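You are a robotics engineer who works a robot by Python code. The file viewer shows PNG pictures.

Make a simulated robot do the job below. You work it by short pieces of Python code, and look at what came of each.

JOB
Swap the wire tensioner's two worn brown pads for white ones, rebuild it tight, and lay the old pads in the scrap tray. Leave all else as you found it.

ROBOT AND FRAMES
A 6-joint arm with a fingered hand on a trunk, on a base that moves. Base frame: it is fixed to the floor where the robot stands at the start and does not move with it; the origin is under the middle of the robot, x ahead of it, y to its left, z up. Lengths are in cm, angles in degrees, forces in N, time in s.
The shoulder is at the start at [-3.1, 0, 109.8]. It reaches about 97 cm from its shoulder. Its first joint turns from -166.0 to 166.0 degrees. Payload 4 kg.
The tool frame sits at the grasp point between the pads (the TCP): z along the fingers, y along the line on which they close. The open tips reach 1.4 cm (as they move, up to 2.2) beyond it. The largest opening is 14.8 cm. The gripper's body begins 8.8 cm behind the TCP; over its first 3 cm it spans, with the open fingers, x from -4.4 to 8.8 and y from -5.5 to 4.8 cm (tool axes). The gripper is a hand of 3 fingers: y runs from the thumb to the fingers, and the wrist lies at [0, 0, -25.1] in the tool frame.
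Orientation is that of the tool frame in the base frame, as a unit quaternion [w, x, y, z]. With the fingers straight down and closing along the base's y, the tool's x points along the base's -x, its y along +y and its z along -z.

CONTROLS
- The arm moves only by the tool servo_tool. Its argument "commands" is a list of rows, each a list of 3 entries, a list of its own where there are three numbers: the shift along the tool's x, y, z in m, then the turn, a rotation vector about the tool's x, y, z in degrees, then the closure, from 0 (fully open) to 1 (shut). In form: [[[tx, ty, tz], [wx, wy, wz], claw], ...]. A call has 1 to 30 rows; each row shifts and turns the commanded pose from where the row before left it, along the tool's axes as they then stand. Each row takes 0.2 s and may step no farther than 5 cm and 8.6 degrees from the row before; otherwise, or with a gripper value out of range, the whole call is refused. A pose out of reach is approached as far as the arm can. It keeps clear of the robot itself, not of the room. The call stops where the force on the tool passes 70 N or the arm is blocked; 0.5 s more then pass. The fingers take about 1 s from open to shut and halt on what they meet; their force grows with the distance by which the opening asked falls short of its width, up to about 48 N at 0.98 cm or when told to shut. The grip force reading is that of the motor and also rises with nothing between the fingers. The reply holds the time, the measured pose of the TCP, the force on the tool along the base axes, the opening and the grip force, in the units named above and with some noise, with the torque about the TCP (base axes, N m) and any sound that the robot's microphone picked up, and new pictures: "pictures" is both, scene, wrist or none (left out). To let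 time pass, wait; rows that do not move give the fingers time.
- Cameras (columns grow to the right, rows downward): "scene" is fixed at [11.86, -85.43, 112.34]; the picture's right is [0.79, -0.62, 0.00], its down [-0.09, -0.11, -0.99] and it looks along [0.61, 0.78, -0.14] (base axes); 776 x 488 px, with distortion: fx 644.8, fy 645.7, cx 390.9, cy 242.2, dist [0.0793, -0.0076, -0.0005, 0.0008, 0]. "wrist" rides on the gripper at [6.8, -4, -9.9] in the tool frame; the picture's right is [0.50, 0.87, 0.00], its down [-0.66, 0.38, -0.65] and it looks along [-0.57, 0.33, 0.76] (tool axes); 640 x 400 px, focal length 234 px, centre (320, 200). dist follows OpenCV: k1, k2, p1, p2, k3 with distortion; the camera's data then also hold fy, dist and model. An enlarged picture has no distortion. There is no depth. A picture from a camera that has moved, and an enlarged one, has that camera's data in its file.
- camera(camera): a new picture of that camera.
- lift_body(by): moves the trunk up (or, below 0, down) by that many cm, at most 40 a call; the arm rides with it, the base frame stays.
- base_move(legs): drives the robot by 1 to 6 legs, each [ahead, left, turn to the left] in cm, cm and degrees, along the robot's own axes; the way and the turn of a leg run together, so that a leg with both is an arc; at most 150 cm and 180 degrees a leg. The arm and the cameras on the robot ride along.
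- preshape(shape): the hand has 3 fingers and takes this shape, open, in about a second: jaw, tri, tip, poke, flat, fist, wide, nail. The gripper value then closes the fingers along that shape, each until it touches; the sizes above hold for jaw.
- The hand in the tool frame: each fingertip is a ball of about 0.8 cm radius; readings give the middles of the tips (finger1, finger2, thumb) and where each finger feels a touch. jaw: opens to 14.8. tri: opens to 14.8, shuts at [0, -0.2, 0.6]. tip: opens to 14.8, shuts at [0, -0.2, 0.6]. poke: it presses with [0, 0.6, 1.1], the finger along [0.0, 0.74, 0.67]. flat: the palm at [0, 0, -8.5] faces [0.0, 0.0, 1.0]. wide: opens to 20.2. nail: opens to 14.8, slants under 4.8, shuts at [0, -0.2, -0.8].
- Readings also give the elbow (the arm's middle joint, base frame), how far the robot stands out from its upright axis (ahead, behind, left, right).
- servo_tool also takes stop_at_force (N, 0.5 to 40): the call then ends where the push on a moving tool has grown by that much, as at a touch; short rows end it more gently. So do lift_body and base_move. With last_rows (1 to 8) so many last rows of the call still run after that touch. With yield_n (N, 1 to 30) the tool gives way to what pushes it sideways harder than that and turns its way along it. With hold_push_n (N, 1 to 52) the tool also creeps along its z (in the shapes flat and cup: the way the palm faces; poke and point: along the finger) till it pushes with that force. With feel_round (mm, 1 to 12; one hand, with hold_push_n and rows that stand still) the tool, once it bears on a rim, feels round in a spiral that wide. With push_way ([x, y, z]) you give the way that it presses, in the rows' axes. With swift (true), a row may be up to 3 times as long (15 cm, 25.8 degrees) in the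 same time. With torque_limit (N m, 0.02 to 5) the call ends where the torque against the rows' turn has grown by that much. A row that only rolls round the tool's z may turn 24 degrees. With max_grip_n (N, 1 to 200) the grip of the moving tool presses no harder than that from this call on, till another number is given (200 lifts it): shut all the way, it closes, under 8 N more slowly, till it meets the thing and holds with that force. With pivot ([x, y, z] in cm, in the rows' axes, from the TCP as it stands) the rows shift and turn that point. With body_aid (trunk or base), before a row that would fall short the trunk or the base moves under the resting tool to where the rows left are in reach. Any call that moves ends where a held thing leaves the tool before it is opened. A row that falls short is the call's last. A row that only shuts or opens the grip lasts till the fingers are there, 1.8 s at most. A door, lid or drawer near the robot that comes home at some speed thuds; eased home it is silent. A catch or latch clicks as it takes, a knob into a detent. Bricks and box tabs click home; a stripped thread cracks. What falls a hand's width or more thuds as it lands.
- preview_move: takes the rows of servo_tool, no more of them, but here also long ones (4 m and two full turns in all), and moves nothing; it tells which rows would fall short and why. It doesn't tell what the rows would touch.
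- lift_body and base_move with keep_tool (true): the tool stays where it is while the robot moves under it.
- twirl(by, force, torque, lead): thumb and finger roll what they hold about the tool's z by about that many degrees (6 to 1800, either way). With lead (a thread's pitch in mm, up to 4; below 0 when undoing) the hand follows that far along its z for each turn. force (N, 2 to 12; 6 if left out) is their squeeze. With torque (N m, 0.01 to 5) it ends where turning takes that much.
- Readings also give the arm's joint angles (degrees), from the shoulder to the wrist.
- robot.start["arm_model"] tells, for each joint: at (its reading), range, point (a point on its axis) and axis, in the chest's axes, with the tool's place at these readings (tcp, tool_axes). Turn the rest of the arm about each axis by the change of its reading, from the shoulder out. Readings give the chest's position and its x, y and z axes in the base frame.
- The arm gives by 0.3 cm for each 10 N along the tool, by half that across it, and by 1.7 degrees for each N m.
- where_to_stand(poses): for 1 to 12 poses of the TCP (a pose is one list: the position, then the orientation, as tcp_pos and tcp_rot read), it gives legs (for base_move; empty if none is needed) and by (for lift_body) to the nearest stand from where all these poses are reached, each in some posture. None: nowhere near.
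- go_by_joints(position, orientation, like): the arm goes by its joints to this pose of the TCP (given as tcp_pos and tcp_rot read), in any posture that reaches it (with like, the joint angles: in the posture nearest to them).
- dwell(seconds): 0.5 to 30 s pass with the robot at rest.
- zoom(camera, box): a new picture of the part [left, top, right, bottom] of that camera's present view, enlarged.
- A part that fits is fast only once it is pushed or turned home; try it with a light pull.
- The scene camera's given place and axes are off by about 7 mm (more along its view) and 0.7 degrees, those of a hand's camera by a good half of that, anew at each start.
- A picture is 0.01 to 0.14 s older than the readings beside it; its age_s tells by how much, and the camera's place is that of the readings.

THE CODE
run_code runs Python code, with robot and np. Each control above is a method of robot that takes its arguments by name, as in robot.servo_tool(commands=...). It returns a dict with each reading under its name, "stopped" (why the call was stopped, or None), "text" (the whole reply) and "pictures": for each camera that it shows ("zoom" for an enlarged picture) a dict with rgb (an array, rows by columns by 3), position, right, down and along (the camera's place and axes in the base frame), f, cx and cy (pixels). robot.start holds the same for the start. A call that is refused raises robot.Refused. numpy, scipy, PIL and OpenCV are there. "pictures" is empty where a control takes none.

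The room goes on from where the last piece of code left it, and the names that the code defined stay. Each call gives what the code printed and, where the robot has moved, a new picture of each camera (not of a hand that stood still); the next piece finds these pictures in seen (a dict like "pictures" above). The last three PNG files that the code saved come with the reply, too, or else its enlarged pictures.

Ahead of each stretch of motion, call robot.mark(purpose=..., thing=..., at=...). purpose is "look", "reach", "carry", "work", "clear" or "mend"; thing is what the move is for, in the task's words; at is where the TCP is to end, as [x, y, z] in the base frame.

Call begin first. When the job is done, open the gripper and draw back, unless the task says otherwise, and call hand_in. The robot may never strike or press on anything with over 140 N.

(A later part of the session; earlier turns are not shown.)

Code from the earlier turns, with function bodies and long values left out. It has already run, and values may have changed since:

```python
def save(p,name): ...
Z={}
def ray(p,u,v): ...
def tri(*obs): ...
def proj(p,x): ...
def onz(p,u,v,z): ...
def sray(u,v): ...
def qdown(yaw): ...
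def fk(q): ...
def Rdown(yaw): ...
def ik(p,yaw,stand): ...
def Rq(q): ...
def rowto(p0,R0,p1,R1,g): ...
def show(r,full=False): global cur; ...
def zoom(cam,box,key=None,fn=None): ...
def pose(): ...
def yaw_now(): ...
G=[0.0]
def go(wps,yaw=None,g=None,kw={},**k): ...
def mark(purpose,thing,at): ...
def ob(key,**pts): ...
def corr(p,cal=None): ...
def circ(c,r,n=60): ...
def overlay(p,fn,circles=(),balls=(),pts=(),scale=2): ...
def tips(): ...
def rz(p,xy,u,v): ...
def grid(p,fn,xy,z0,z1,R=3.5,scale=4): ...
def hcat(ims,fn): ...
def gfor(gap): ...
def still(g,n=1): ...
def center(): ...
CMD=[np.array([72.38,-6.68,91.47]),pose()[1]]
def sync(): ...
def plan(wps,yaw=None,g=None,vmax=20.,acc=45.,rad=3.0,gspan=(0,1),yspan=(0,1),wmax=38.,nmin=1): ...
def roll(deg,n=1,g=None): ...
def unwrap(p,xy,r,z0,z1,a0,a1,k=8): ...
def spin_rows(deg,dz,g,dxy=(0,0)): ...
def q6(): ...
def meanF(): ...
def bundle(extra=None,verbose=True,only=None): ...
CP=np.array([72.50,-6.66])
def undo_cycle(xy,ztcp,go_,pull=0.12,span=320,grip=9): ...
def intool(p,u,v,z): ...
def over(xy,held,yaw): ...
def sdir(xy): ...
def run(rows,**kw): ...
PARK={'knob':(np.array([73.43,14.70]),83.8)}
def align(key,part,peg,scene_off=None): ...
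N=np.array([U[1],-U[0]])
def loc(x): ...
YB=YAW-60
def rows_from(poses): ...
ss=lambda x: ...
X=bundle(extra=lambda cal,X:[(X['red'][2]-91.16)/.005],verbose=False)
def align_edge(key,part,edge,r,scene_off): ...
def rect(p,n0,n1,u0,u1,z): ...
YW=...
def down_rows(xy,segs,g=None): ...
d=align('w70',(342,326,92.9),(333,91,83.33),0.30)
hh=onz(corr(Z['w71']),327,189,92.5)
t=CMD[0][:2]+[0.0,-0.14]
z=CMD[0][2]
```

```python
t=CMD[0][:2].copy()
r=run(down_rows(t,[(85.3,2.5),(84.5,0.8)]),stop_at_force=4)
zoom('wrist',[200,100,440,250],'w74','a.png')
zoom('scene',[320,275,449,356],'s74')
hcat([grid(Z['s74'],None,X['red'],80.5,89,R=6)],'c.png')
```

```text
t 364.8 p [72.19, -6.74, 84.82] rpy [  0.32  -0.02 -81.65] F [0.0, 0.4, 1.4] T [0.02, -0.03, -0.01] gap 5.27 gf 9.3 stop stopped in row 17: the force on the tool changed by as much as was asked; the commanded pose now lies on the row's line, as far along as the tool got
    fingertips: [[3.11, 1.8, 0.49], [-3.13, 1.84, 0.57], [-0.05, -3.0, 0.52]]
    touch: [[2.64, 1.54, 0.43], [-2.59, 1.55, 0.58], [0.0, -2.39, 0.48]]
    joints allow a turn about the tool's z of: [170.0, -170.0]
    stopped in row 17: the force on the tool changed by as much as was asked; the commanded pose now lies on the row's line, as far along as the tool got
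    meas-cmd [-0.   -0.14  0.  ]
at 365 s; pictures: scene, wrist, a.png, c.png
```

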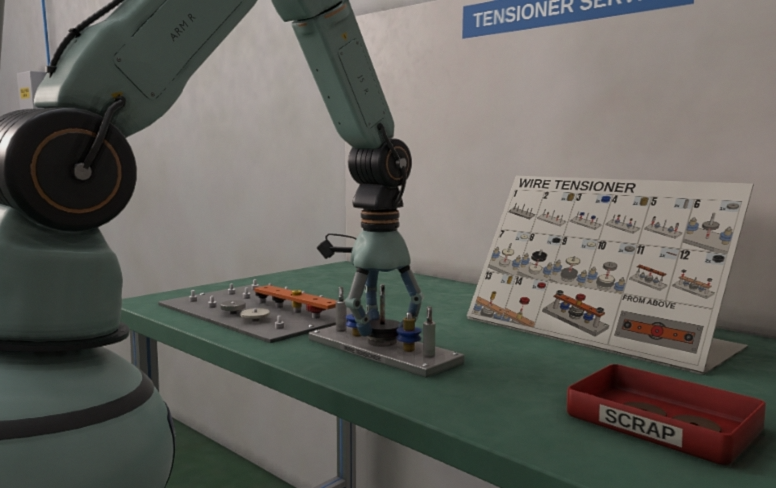

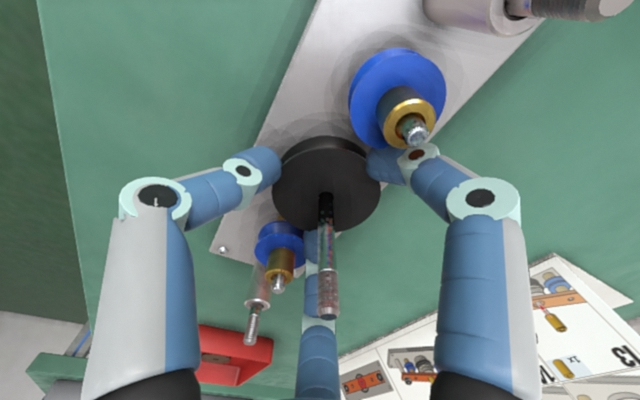

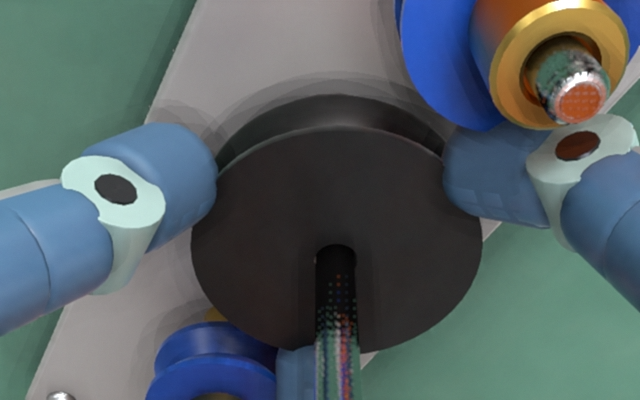

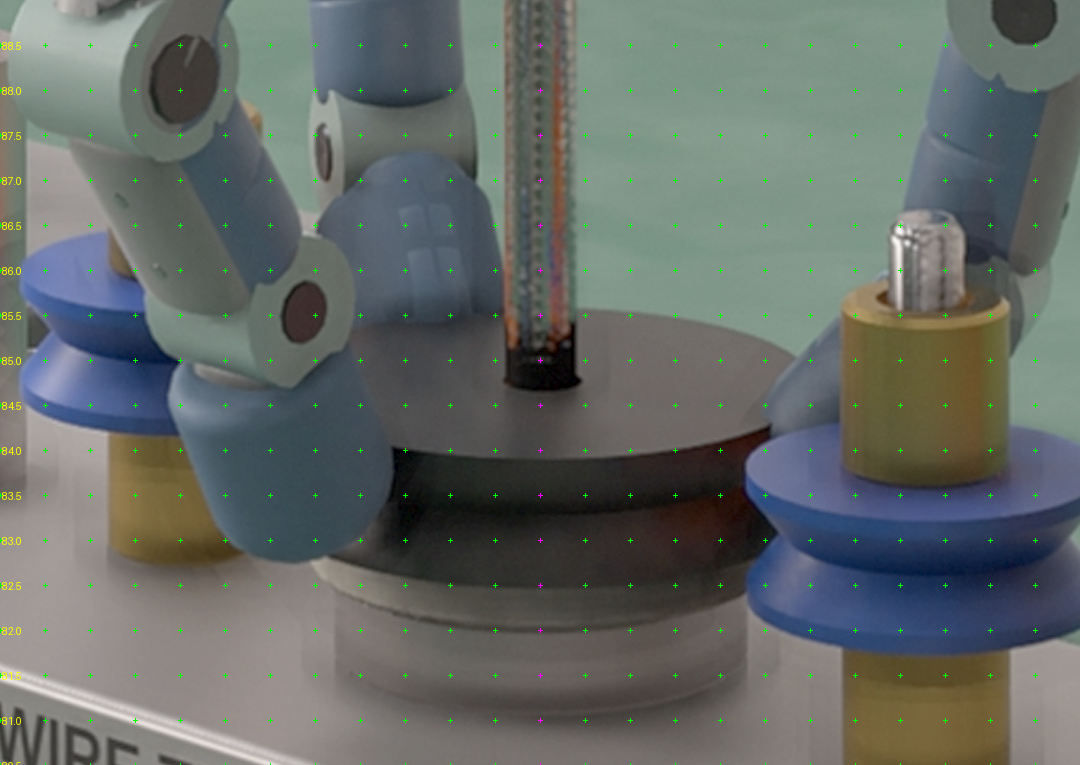

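```python
mark('clear','black wheel',[*CP,93])
t=CMD[0][:2]+0.42*N+[0,0.02]
run(still(gfor(6.3))+rows_from([([*t,CMD[0][2]+0.1],YB,gfor(6.8))]))
W2=X['pad2'][:2]
mark('reach','second white pad',[*W2,82.8])
go([[*t,94.2],[*W2,93.2],[*W2,85.3]],YW,gfor(6.2),rad=[1.6,5],gspan=(.3,.7),yspan=(.25,.9),acc=35)
zoom('wrist',[200,100,440,250],'w75','a.png')
zoom('scene',[320,280,449,361],'s75','b.png')
```

```text
t 366.2 p [72.64, -6.47, 84.85] rpy [  0.32  -0.02 -81.65] F [-0.2, 0.2, 0.0] T [-0.01, 0.01, 0.02] gap 6.88 gf 0.0 stop None
    fingertips: [[3.66, 2.06, 0.56], [-3.65, 2.1, 0.59], [0.02, -4.18, 0.49]]
    joints allow a turn about the tool's z of: [170.0, -170.0]
    meas-cmd [ 0.03  0.05 -0.07]
t 369.4 p [63.59, 19.72, 85.1] rpy [   0.09   -0.06 -111.76] F [-0.1, -0.6, 0.4] T [0.05, 0.02, -0.01] gap 6.18 gf 0.1 stop None
    fingertips: [[3.41, 1.9, 0.64], [-3.33, 1.98, 0.56], [-0.06, -4.02, 0.6]]
    joints allow a turn about the tool's z of: [100.0, -240.0]
    meas-cmd [ 0.05  0.01 -0.2 ]
at 369 s; pictures: scene, wrist, a.png, b.png
```

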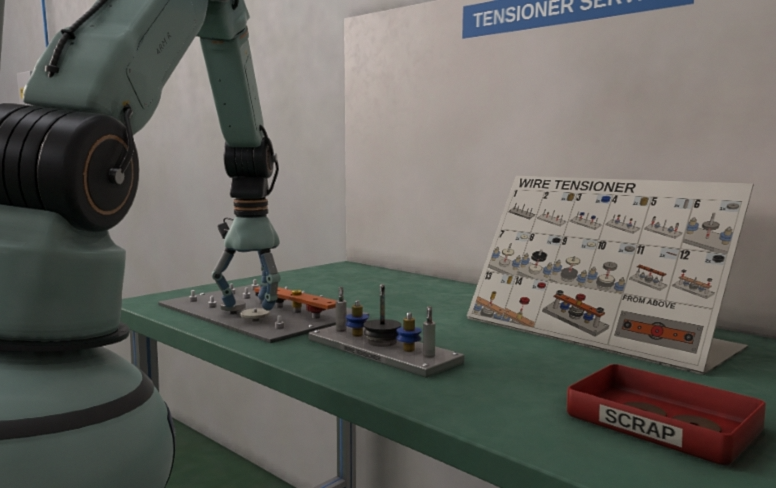

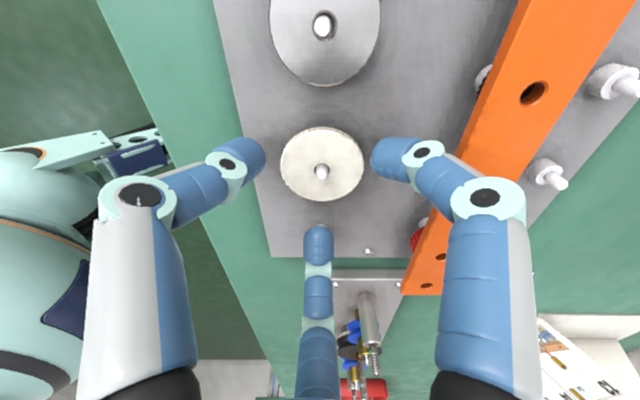

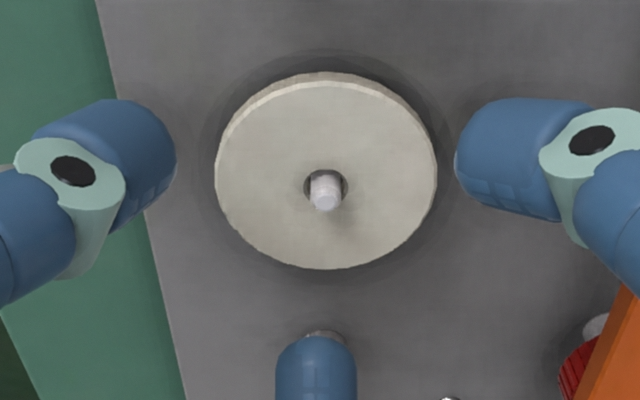

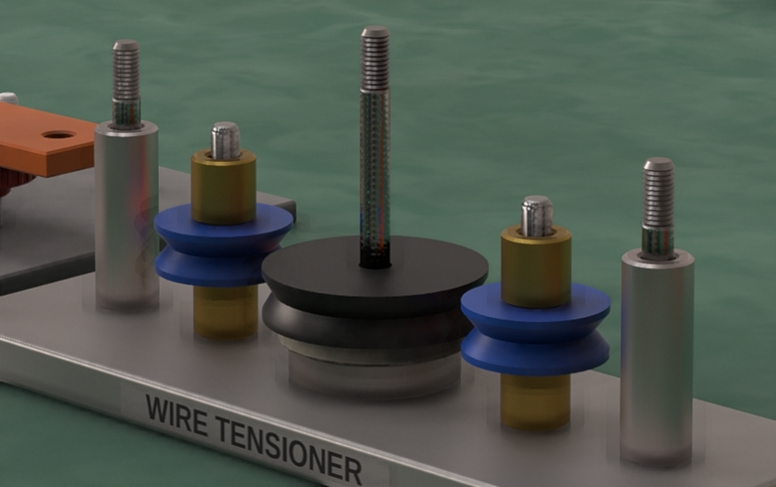

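```python
pp=onz(corr(Z['w75']),326,186,82.75);dd=pp[:2]-Z['w75']['tcp'][:2];print(pp,dd)
t=CMD[0][:2]+dd
r=go([[*t,84.6],[*t,82.92]],None,vmax=5,acc=12,rad=.3)
run(still(1.0)+still(1.0),max_grip_n=9)
cc,rr=center();print(cc,rr)
zoom('wrist',[220,115,420,240],'w76','b.png')
if 2.85<rr<3.3 and cur['grasp_force']>5:
    held=Rq(cur['tcp_rot']).inv().apply(cc-pose()[0]);print(held)
    xy=CMD[0][:2].copy()
    t=over(CP,held*0.7,YB)
    mark('carry','second white pad',[*t,85.4])
    go([[*xy,93.8],[*t,93.8],[*t,92.3]],YB,rad=[4.5,1.2],yspan=(.15,.9),vmax=16,acc=30)
    zoom('wrist',[240,100,410,206],'w77','a.png')
    zoom('scene',[320,240,449,321],'s77')
    hcat([grid(Z['s77'],None,X['red'],88,95,R=4)],'c.png')
```

```text
[63.59 19.75 82.75] [-0.    0.03]
t 370.9 p [63.54, 19.81, 82.83] rpy [   0.09   -0.06 -111.76] F [0.1, 0.8, 0.5] T [0.01, 0.01, -0.01] gap 6.18 gf 0.0 stop None
    fingertips: [[3.41, 1.9, 0.64], [-3.33, 1.98, 0.56], [-0.06, -4.02, 0.6]]
    joints allow a turn about the tool's z of: [100.0, -240.0]
    meas-cmd [ 0.    0.07 -0.09]
t 372.3 p [63.58, 19.82, 82.85] rpy [   0.09   -0.06 -111.76] F [-0.3, -0.3, 0.4] T [0.01, -0.01, -0.06] gap 4.58 gf 9.0 stop None
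    mean force: [0.05, 0.05, 0.02]
    fingertips: [[2.69, 1.5, 0.58], [-2.75, 1.49, 0.58], [0.01, -2.97, 0.7]]
    touch: [[2.17, 1.28, 0.59], [-2.2, 1.38, 0.62], [-0.07, -2.52, 0.72]]
    joints allow a turn about the tool's z of: [100.0, -240.0]
    meas-cmd [ 0.04  0.08 -0.07]
[63.65 19.76 82.23] 3.0609977317571313
[-0.03  0.09  0.62]
t 375.7 p [72.16, -6.44, 92.25] rpy [  0.07  -0.09 -81.72] F [0.6, 0.2, -0.7] T [0.01, 0.01, 0.0] gap 4.57 gf 9.2 stop None
    fingertips: [[2.69, 1.5, 0.58], [-2.7, 1.55, 0.67], [-0.04, -3.05, 0.47]]
    touch: [[2.13, 1.35, 0.62], [-2.16, 1.42, 0.58], [0.0, -2.38, 0.63]]
    joints allow a turn about the tool's z of: [170.0, -170.0]
    meas-cmd [-0.27  0.21 -0.05]
at 376 s; pictures: scene, wrist, b.png, a.png, c.png
```

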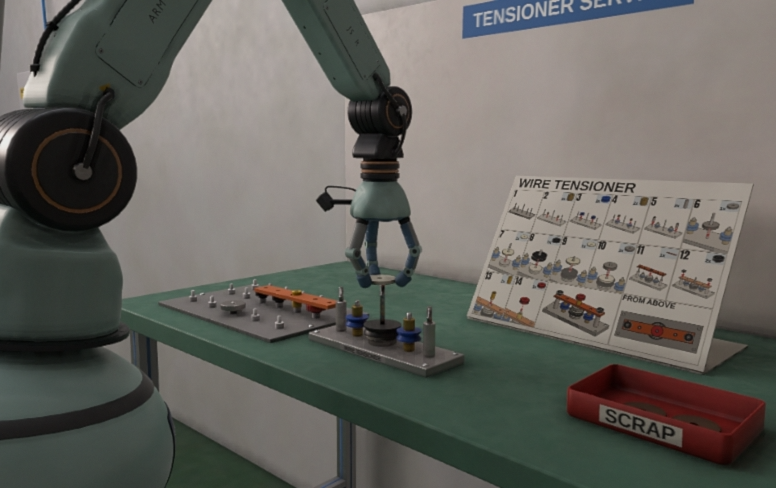

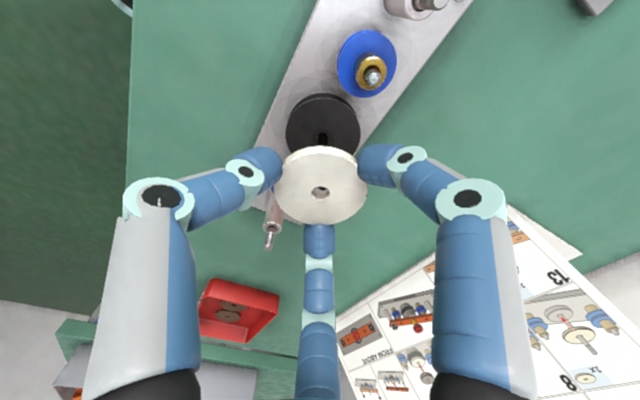

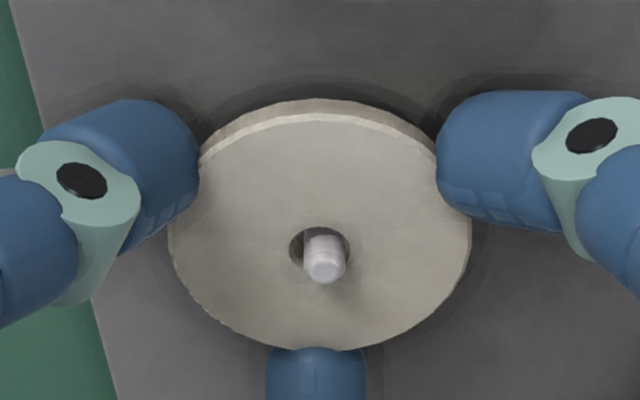

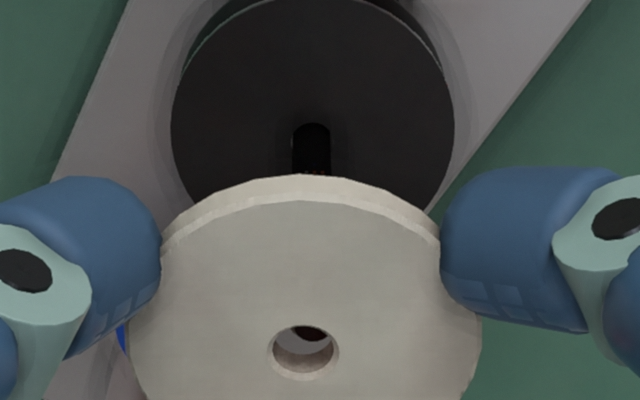

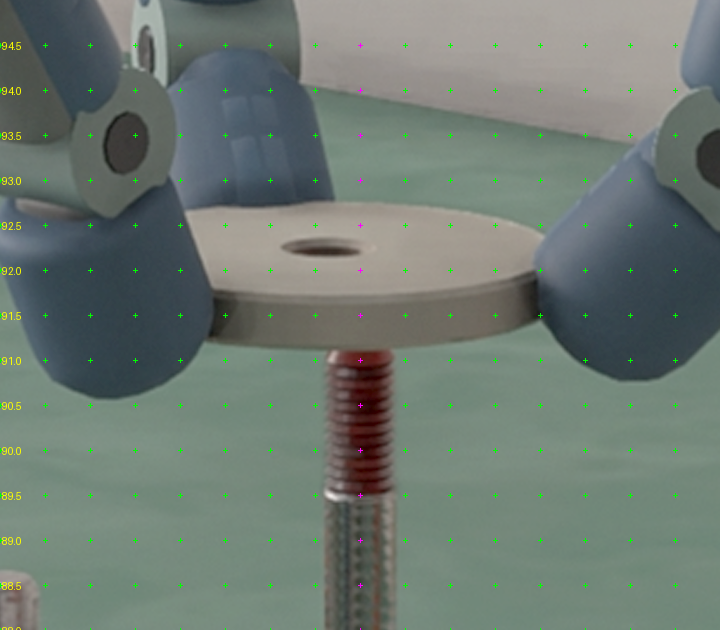

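```python
d=align('w77',(303,353,92.26),(312,141,84.8),-0.37)
lag=(pose()[0]-CMD[0])[:2]
t=CMD[0][:2]-d+0.35*lag;z=CMD[0][2];print(t-CMD[0][:2])
r=run(down_rows(t,[(z-0.15,0.25),(z-1.6,0.8)]),stop_at_force=4)
zoom('wrist',[240,110,410,216],'w78','a.png')
zoom('scene',[320,240,449,321],'s78')
hcat([grid(Z['s78'],None,X['red'],89,94,R=3.5)],'c.png')
```

```text
part [72.28 -6.42] peg [72.59 -6.54] offset [-0.31  0.12] scene-right -0.32
fused [-0.34  0.15]
[ 0.25 -0.08]
t 378.8 p [72.6, -6.7, 90.73] rpy [  0.07  -0.09 -81.72] F [-1.1, 0.0, 1.1] T [-0.03, 0.02, 0.0] gap 4.64 gf 8.9 stop None
    fingertips: [[2.69, 1.5, 0.58], [-2.7, 1.55, 0.67], [-0.04, -3.05, 0.47]]
    touch: [[2.25, 1.31, 0.6], [-2.17, 1.4, 0.57], [0.07, -2.45, 0.52]]
    joints allow a turn about the tool's z of: [170.0, -170.0]
    meas-cmd [-0.08  0.03  0.03]
at 379 s; pictures: scene, wrist, a.png, c.png
```

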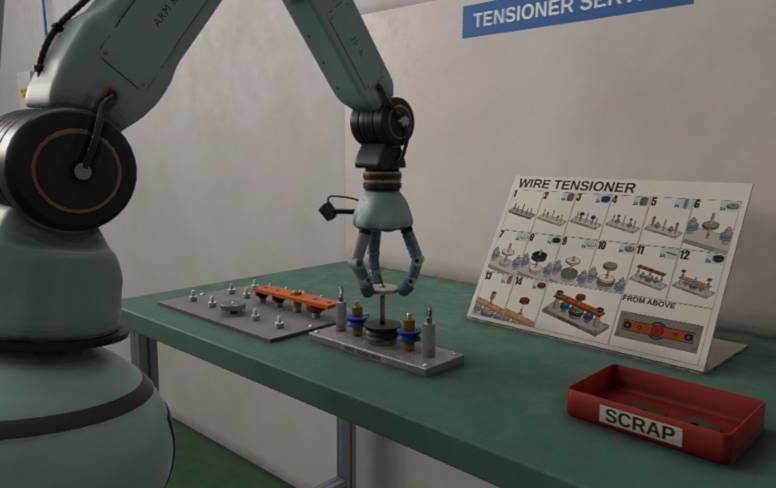

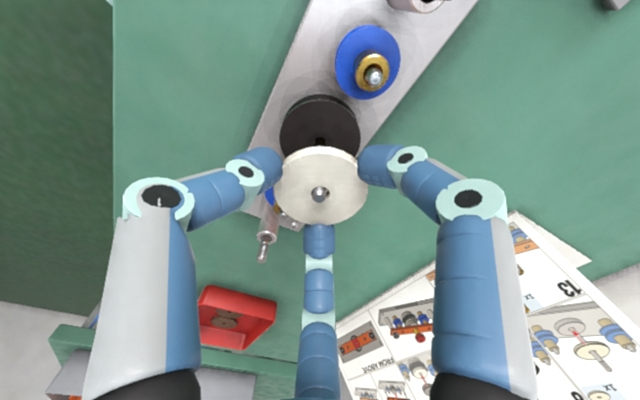

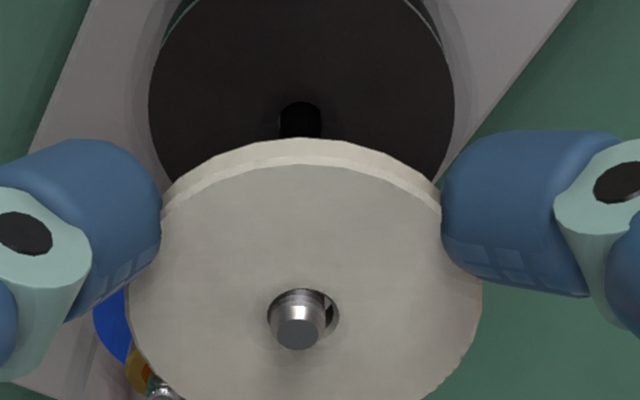

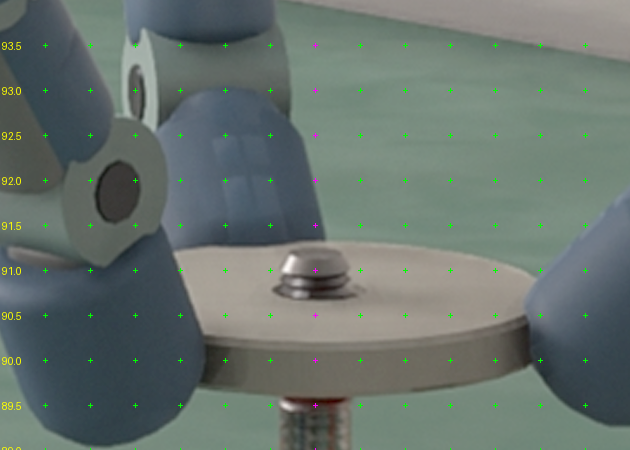

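```python
t=CMD[0][:2]+[-0.06,0.0]
r=run(down_rows(t,[(85.9,2.5),(85.05,0.8)]),stop_at_force=4)
zoom('scene',[320,275,449,356],'s79')
hcat([grid(Z['s79'],None,X['red'],80.5,89,R=6)],'c.png')
```

```text
t 382.0 p [72.52, -6.64, 85.79] rpy [  0.24  -0.1  -81.73] F [-0.7, 0.5, 1.7] T [0.07, -0.02, -0.01] gap 4.53 gf 9.2 stop stopped in row 14: the force on the tool changed by as much as was asked; the commanded pose now lies on the row's line, as far along as the tool got
    fingertips: [[2.7, 1.58, 0.62], [-2.67, 1.57, 0.6], [-0.03, -2.88, 0.47]]
    touch: [[2.34, 1.4, 0.66], [-2.19, 1.52, 0.6], [0.0, -2.36, 0.52]]
    joints allow a turn about the tool's z of: [170.0, -170.0]
    stopped in row 14: the force on the tool changed by as much as was asked; the commanded pose now lies on the row's line, as far along as the tool got
    meas-cmd [-0.1   0.09 -0.  ]
at 382 s; pictures: scene, wrist, c.png
```

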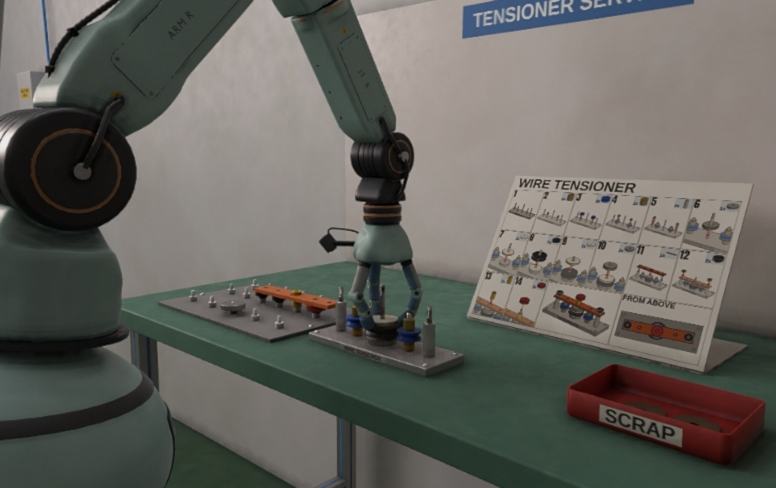

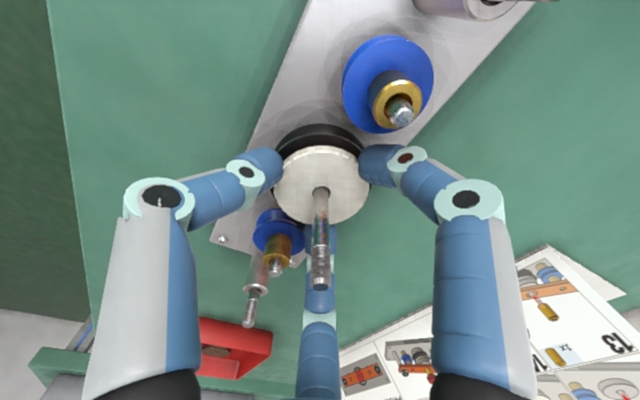

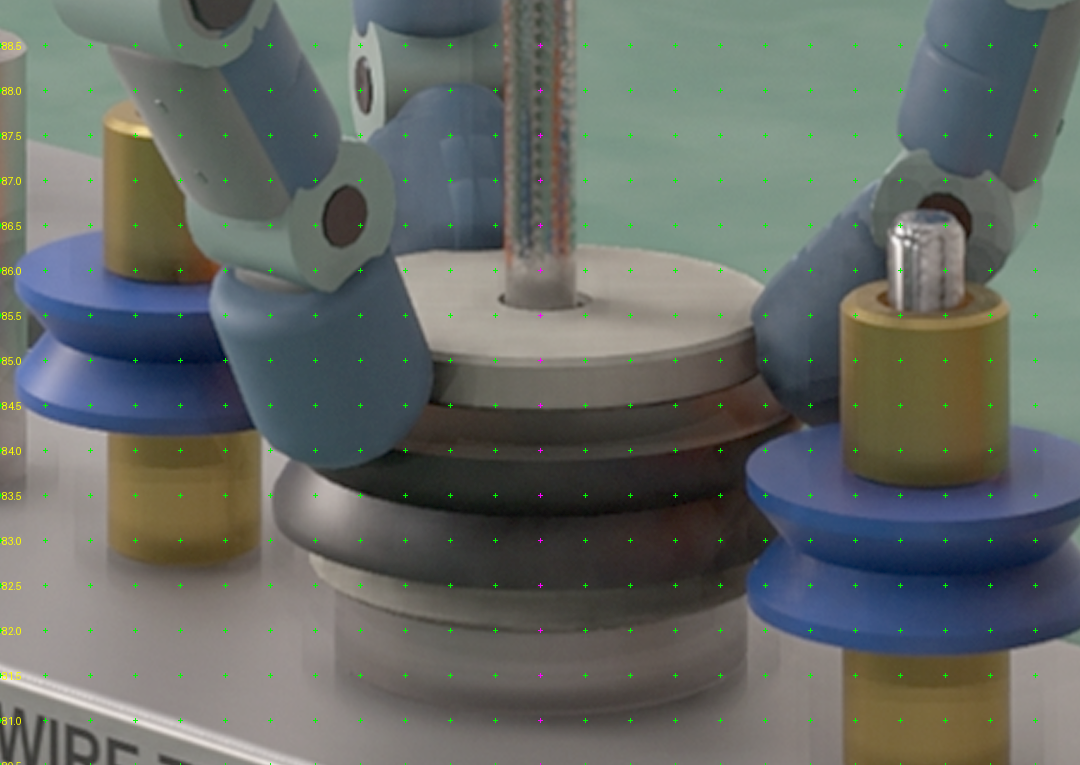

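```python
mark('clear','second white pad',[*CP,93])
t=CMD[0][:2].copy()
run(still(gfor(6.0)))
Dp=PARK['disc'][0]
mark('reach','upper steel disc',[*Dp,83.0])
go([[*t,94.2],[*Dp,93.2],[*Dp,85.5]],YB,gfor(5.7),rad=[1.6,5],gspan=(.3,.7),acc=35)
zoom('wrist',[200,100,440,250],'w80','a.png')
zoom('scene',[320,280,449,361],'s80','b.png')
```

```text
t 383.1 p [72.72, -6.74, 85.54] rpy [  0.07  -0.09 -81.72] F [-0.1, -0.6, -0.2] T [-0.02, 0.0, -0.05] gap 6.26 gf 0.1 stop None
    mean force: [-0.17, 0.23, 0.98]
    fingertips: [[3.38, 1.86, 0.63], [-3.47, 1.89, 0.46], [0.01, -3.78, 0.57]]
    joints allow a turn about the tool's z of: [170.0, -170.0]
    meas-cmd [ 0.1  -0.01 -0.25]
t 386.7 p [62.61, 26.91, 85.1] rpy [  0.07  -0.09 -81.72] F [0.5, 0.4, 0.4] T [-0.02, 0.02, -0.03] gap 5.67 gf 0.1 stop None
    fingertips: [[3.23, 1.81, 0.66], [-3.2, 1.98, 0.61], [0.01, -3.78, 0.57]]
    joints allow a turn about the tool's z of: [120.0, -220.0]
    meas-cmd [ 0.06 -0.01 -0.4 ]
at 387 s; pictures: scene, wrist, a.png, b.png
```

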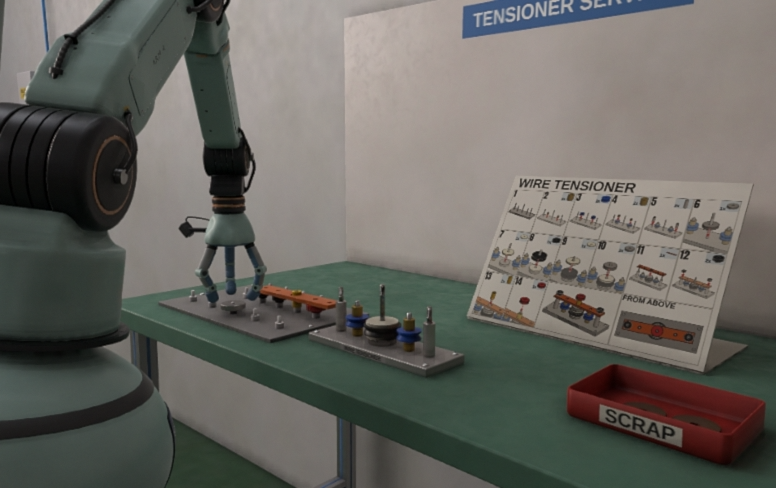

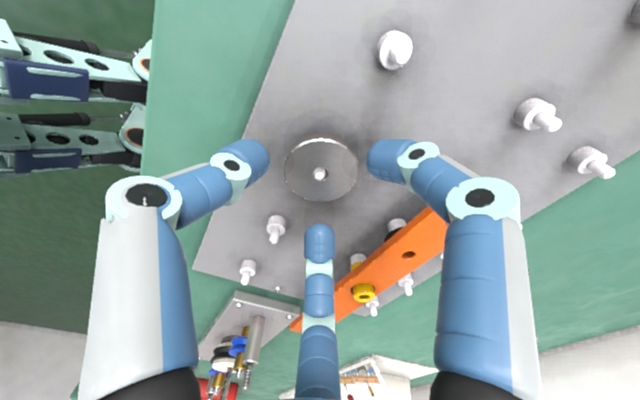

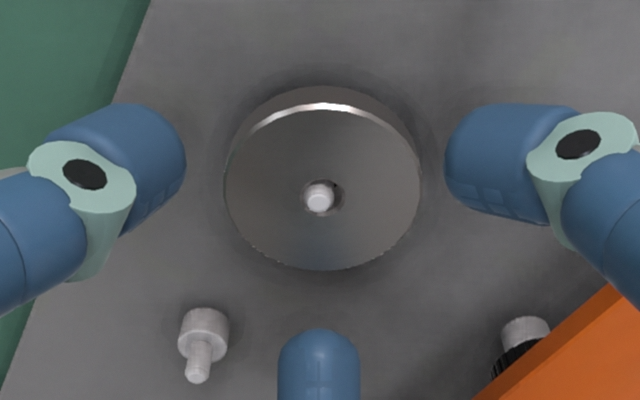

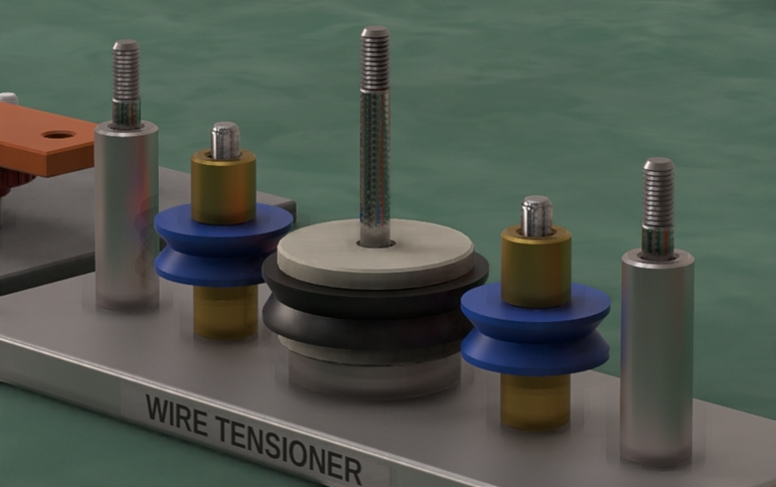

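```python
CMD[0]=CMD[0]+[0,0,-0.25]
pp=onz(corr(Z['w80']),322,198,83.17);dd=pp[:2]-Z['w80']['tcp'][:2];print(pp,dd)
t=CMD[0][:2]+dd
r=go([[*t,84.6],[*t,83.05]],None,vmax=5,acc=12,rad=.3)
run(still(1.0)+still(1.0),max_grip_n=10)
cc,rr=center();print(cc,rr)
if 2.6<rr<3.0 and cur['grasp_force']>5:
    held=Rq(cur['tcp_rot']).inv().apply(cc-pose()[0]);print(held)
    xy=CMD[0][:2].copy()
    t=over(CP,held*0.7,YB)+[0.1,-0.05]
    mark('carry','upper steel disc',[*t,86.3])
    go([[*xy,94.0],[*t,94.0],[*t,92.6]],YB,rad=[5,1.2],vmax=17,acc=30)
    zoom('wrist',[240,100,410,206],'w81','a.png')
    zoom('scene',[320,240,449,321],'s81')
    hcat([grid(Z['s81'],None,X['red'],88,95,R=4)],'c.png')
```

```text
[62.59 27.   83.17] [-0.02  0.09]
t 388.2 p [62.66, 27.03, 82.95] rpy [  0.07  -0.09 -81.72] F [0.1, 0.2, 0.9] T [0.0, -0.01, -0.02] gap 5.67 gf 0.0 stop None
    fingertips: [[3.23, 1.81, 0.66], [-3.2, 1.98, 0.61], [0.01, -3.78, 0.57]]
    joints allow a turn about the tool's z of: [120.0, -220.0]
    meas-cmd [ 0.13  0.02 -0.1 ]
t 389.6 p [62.66, 27.03, 82.91] rpy [  0.07  -0.09 -81.72] F [0.0, -0.7, 0.0] T [-0.01, -0.03, -0.02] gap 4.02 gf 10.4 stop None
    mean force: [-0.11, -0.35, 0.14]
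    fingertips: [[2.4, 1.35, 0.57], [-2.51, 1.44, 0.63], [0.0, -2.79, 0.63]]
    touch: [[1.91, 1.24, 0.58], [-2.0, 1.21, 0.65], [-0.11, -2.16, 0.58]]
    joints allow a turn about the tool's z of: [120.0, -220.0]
    meas-cmd [ 0.13  0.02 -0.14]
[62.69 26.95 82.3 ] 2.813277966641488
[-0.08  0.02  0.61]
t 393.4 p [72.33, -6.7, 92.58] rpy [  0.07  -0.09 -81.72] F [0.3, 1.8, -1.4] T [0.01, 0.0, 0.0] gap 4.01 gf 9.9 stop None
    fingertips: [[2.4, 1.35, 0.57], [-2.38, 1.43, 0.66], [0.0, -2.79, 0.63]]
    touch: [[1.89, 1.19, 0.61], [-2.02, 1.18, 0.63], [-0.12, -2.15, 0.62]]
    joints allow a turn about the tool's z of: [170.0, -170.0]
    meas-cmd [-0.25 -0.04 -0.02]
at 393 s; pictures: scene, wrist, a.png, c.png
```

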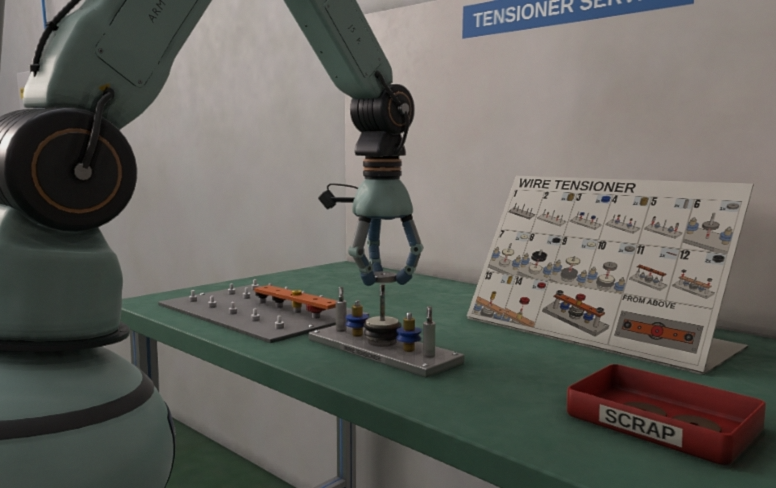

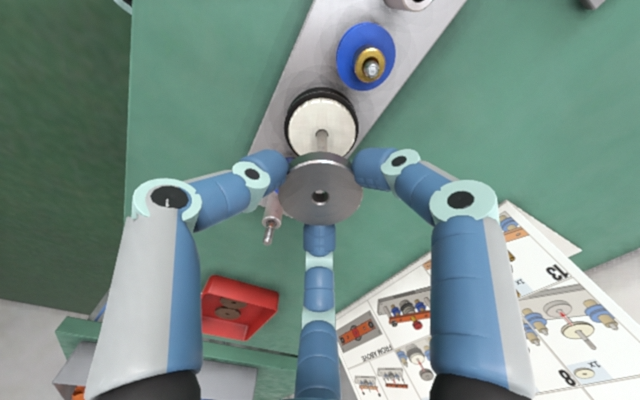

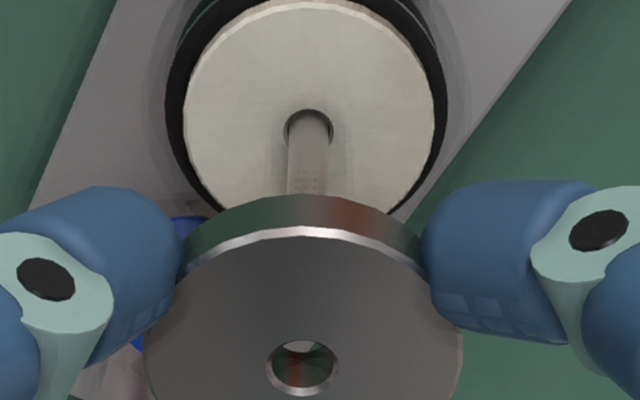

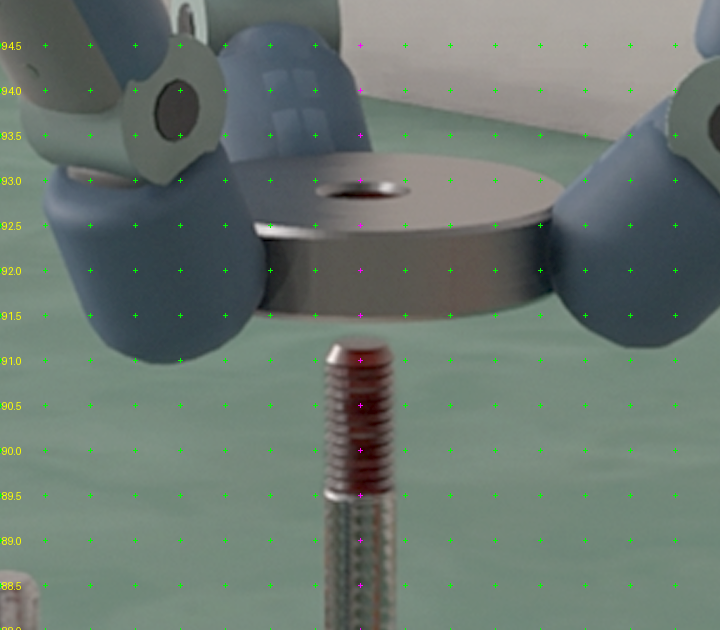

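```python
d=align('w81',(302,368,92.88),(308,131,85.35),0.03)
lag=(pose()[0]-CMD[0])[:2]
t=CMD[0][:2]-d+0.35*lag;z=CMD[0][2];print(t-CMD[0][:2])
r=run(down_rows(t,[(z-0.35,0.9),(z-1.4,0.8),(86.7,2.5),(85.85,0.8)]),stop_at_force=4)
zoom('wrist',[240,110,410,216],'w82','a.png')
zoom('scene',[320,260,449,341],'s82')
hcat([grid(Z['s82'],None,X['red'],83,94,R=5)],'c.png')
```

```text
part [72.49 -6.65] peg [72.52 -6.54] offset [-0.04 -0.12] scene-right 0.04
fused [-0.04 -0.11]
[-0.04  0.09]
t 398.9 p [72.49, -6.62, 86.24] rpy [  0.24  -0.1  -81.73] F [-0.3, 0.5, -1.2] T [0.01, 0.0, -0.02] gap 3.95 gf 10.6 stop stopped in row 24: the force on the tool changed by as much as was asked; the commanded pose now lies on the row's line, as far along as the tool got
    fingertips: [[2.44, 1.39, 0.51], [-2.32, 1.49, 0.59], [0.0, -2.79, 0.63]]
    touch: [[1.98, 1.22, 0.68], [-2.0, 1.3, 0.59], [-0.03, -2.08, 0.63]]
    joints allow a turn about the tool's z of: [170.0, -170.0]
    stopped in row 24: the force on the tool changed by as much as was asked; the commanded pose now lies on the row's line, as far along as the tool got
    meas-cmd [-0.04 -0.06  0.  ]
at 399 s; pictures: scene, wrist, a.png, c.png
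```

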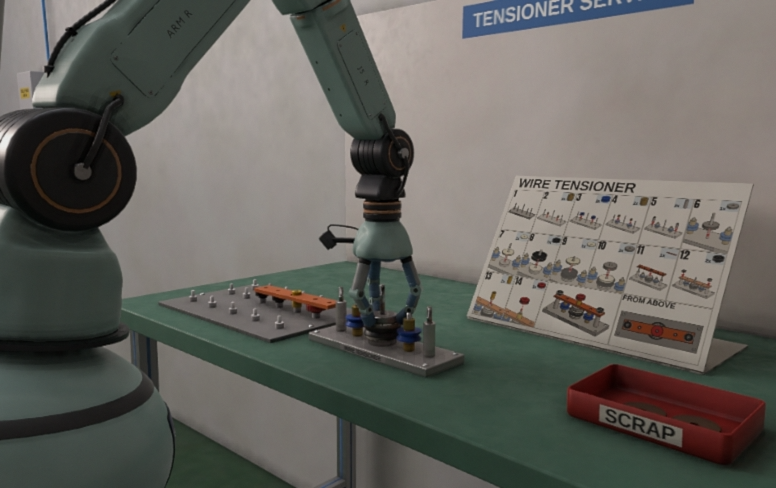

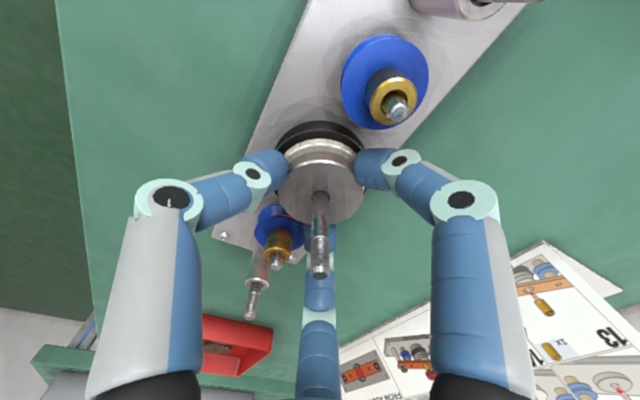

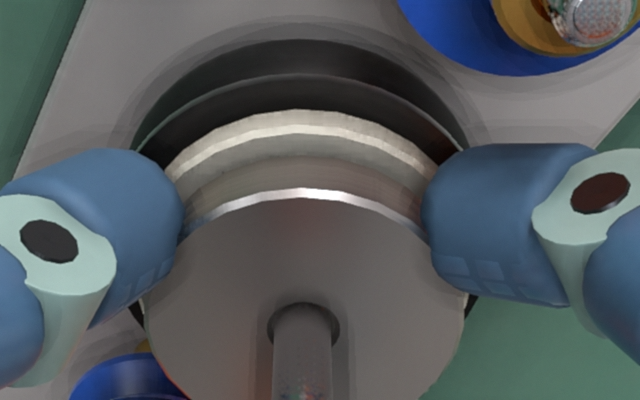

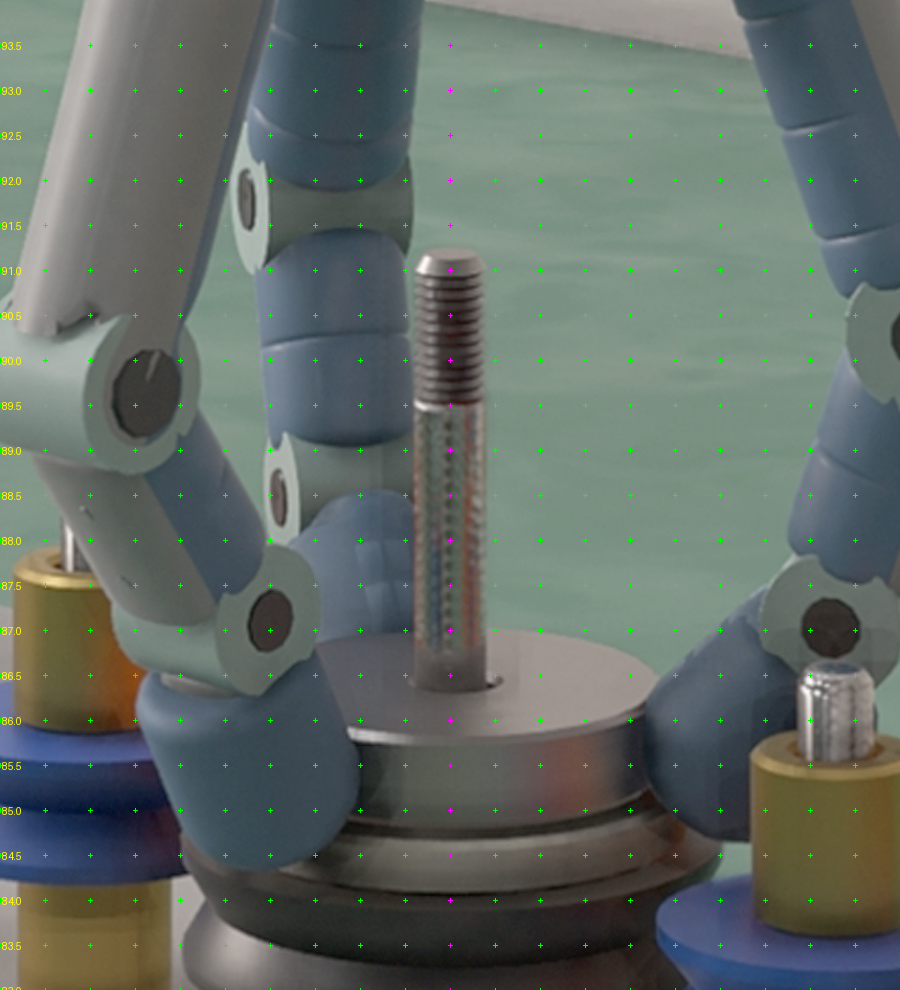

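```python
mark('clear','upper steel disc',[*CP,93])
t=CMD[0][:2].copy()
run(still(gfor(5.7)))
Bp=np.array([73.45,20.45])
mark('reach','orange bridge',[*Bp,84.2])
go([[*t,94.2],[*Bp,93.2],[*Bp,86.7]],YB,gfor(7.8),rad=[1.6,4.5],gspan=(.3,.7),acc=35)
zoom('wrist',[150,60,490,272],'w83','a.png')
zoom('scene',[235,260,364,341],'s83','b.png')
hcat([grid(Z['s83'],None,X['q2'],81,89,R=4)],'c.png')
```

```text
t 400.1 p [72.52, -6.64, 86.21] rpy [  0.24  -0.1  -81.73] F [0.6, -0.6, 0.0] T [0.0, 0.02, 0.02] gap 5.74 gf 0.0 stop None
    mean force: [-0.31, 0.35, -0.45]
    fingertips: [[3.17, 1.75, 0.58], [-3.23, 1.91, 0.63], [-0.03, -3.73, 0.65]]
    joints allow a turn about the tool's z of: [170.0, -170.0]
    meas-cmd [-0.01 -0.08 -0.03]
t 403.2 p [73.7, 20.43, 86.54] rpy [  0.15  -0.17 -81.73] F [0.1, 0.8, 0.1] T [0.01, 0.0, -0.01] gap 7.82 gf 0.1 stop None
    fingertips: [[4.12, 2.36, 0.56], [-4.11, 2.42, 0.54], [0.01, -4.76, 0.6]]
    joints allow a turn about the tool's z of: [140.0, -200.0]
    meas-cmd [ 0.25 -0.02 -0.16]
at 403 s; pictures: scene, wrist, a.png, b.png, c.png
```

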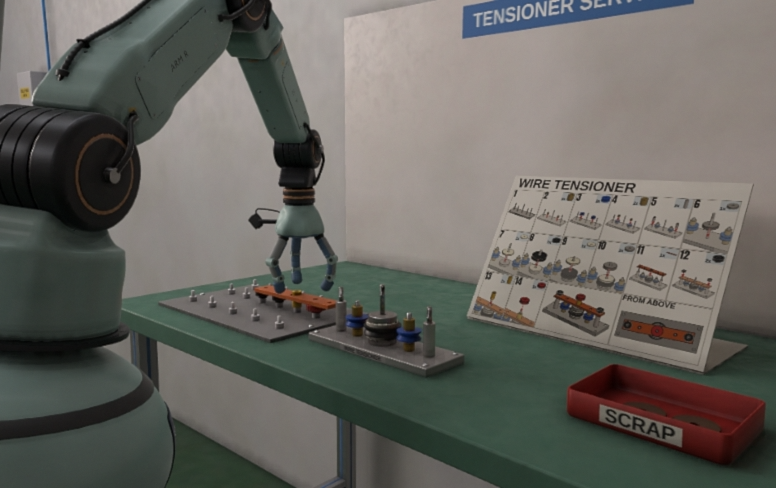

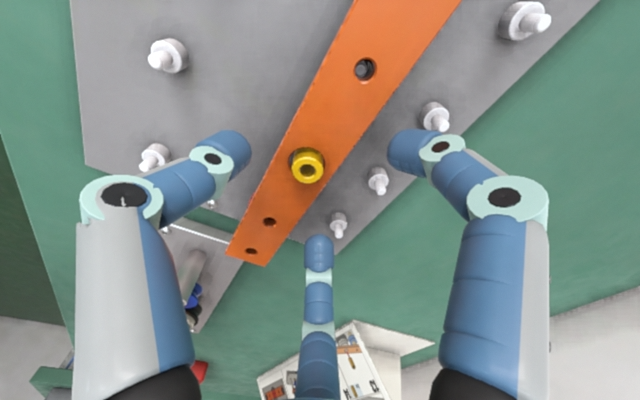

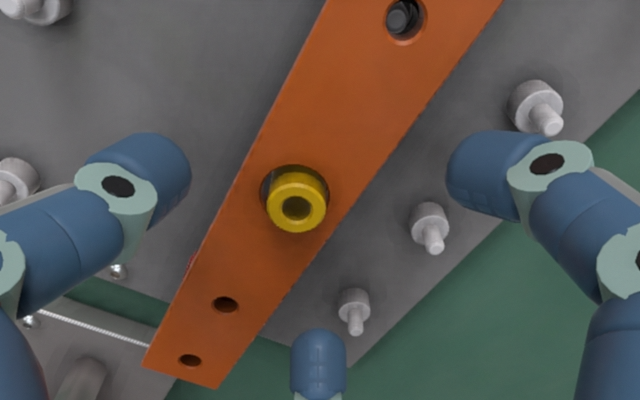

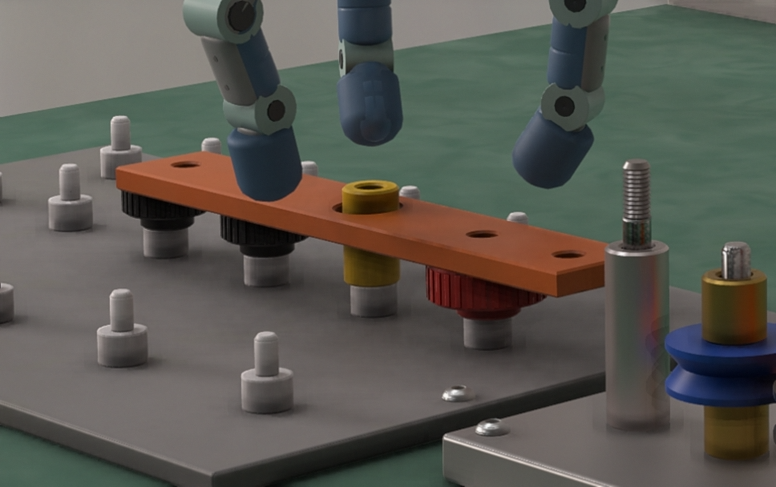

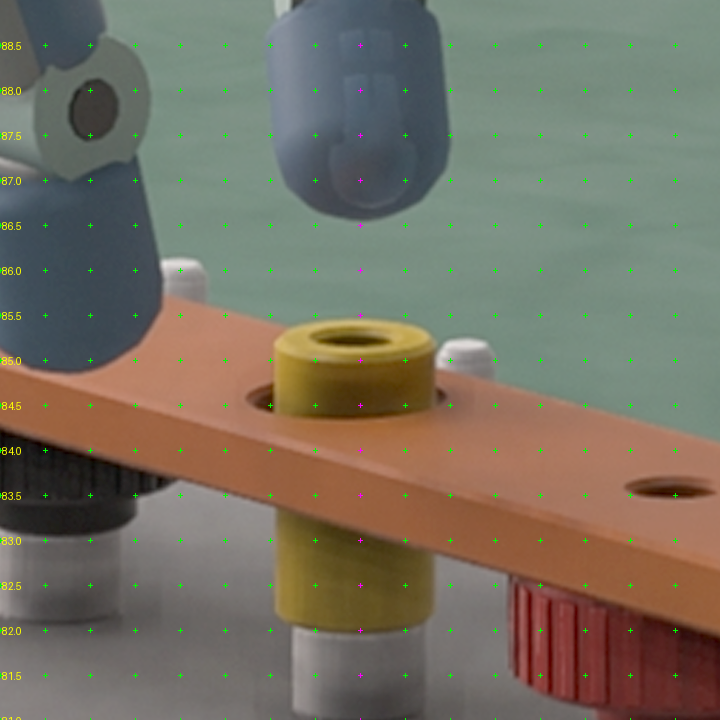

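```python
c=corr(Z['w83'])
H=np.array([onz(c,*uv,84.55)[:2] for uv in ((406,19),(295,195),(226,304),(189,360))]);print(H)
ub=H[0]-H[3];ub/=np.linalg.norm(ub);ang=np.degrees(np.arctan2(ub[1],ub[0]));print(ang)
cb=(H[0]+H[2])/2;dd=cb+0.9*np.array([ub[1],-ub[0]])-Z['w83']['tcp'][:2];print(cb,dd)
lag=(pose()[0]-CMD[0])[:2]
t=CMD[0][:2]+dd+0.4*lag
r=go([[*t,86.0],[*t,84.35]],YB+(ang-98.26),vmax=5,acc=12,rad=.3)
run(still(gfor(4.2)),max_grip_n=8)
run(still(G[0],2))
zoom('wrist',[200,100,440,250],'w84','a.png')
zoom('scene',[235,260,364,341],'s84','b.png')
```

```text
[[71.7  26.08]
 [72.5  20.45]
 [73.29 14.83]
 [73.81 10.75]]
97.84480330988599
[72.49 20.46] [-0.31  0.15]
t 404.5 p [73.44, 20.47, 84.37] rpy [  0.08  -0.09 -82.3 ] F [-0.3, -1.1, 0.0] T [-0.03, 0.01, -0.01] gap 7.82 gf 0.0 stop None
    fingertips: [[4.12, 2.36, 0.56], [-4.11, 2.42, 0.54], [0.01, -4.76, 0.6]]
    joints allow a turn about the tool's z of: [140.0, -200.0]
    meas-cmd [ 0.2  -0.12  0.02]
t 406.0 p [73.44, 20.47, 84.38] rpy [  0.24  -0.1  -82.3 ] F [-0.6, -0.2, -0.6] T [0.0, 0.02, 0.03] gap 4.43 gf 8.2 stop None
    mean force: [0.3, 0.05, 0.04]
    fingertips: [[2.04, 1.51, 0.51], [-2.15, 1.47, 0.45], [-0.05, -3.17, 0.62]]
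    touch: [[2.1, 0.91, 0.48], [-2.1, 0.87, 0.53], [0.03, -2.74, 0.65]]
    joints allow a turn about the tool's z of: [140.0, -200.0]
    meas-cmd [ 0.2  -0.12  0.03]
t 406.7 p [73.45, 20.47, 84.38] rpy [  0.08  -0.09 -82.3 ] F [0.4, 0.3, 0.8] T [-0.06, -0.01, -0.01] gap 4.45 gf 8.3 stop None
    mean force: [0.3, -0.19, -0.25]
    fingertips: [[2.09, 1.48, 0.38], [-1.95, 1.38, 0.36], [0.0, -3.37, 0.54]]
    touch: [[2.19, 0.89, 0.48], [-2.11, 0.94, 0.46], [-0.01, -2.68, 0.66]]
    joints allow a turn about the tool's z of: [140.0, -200.0]
    meas-cmd [ 0.21 -0.12  0.03]
at 407 s; pictures: scene, wrist, a.png, b.png
```

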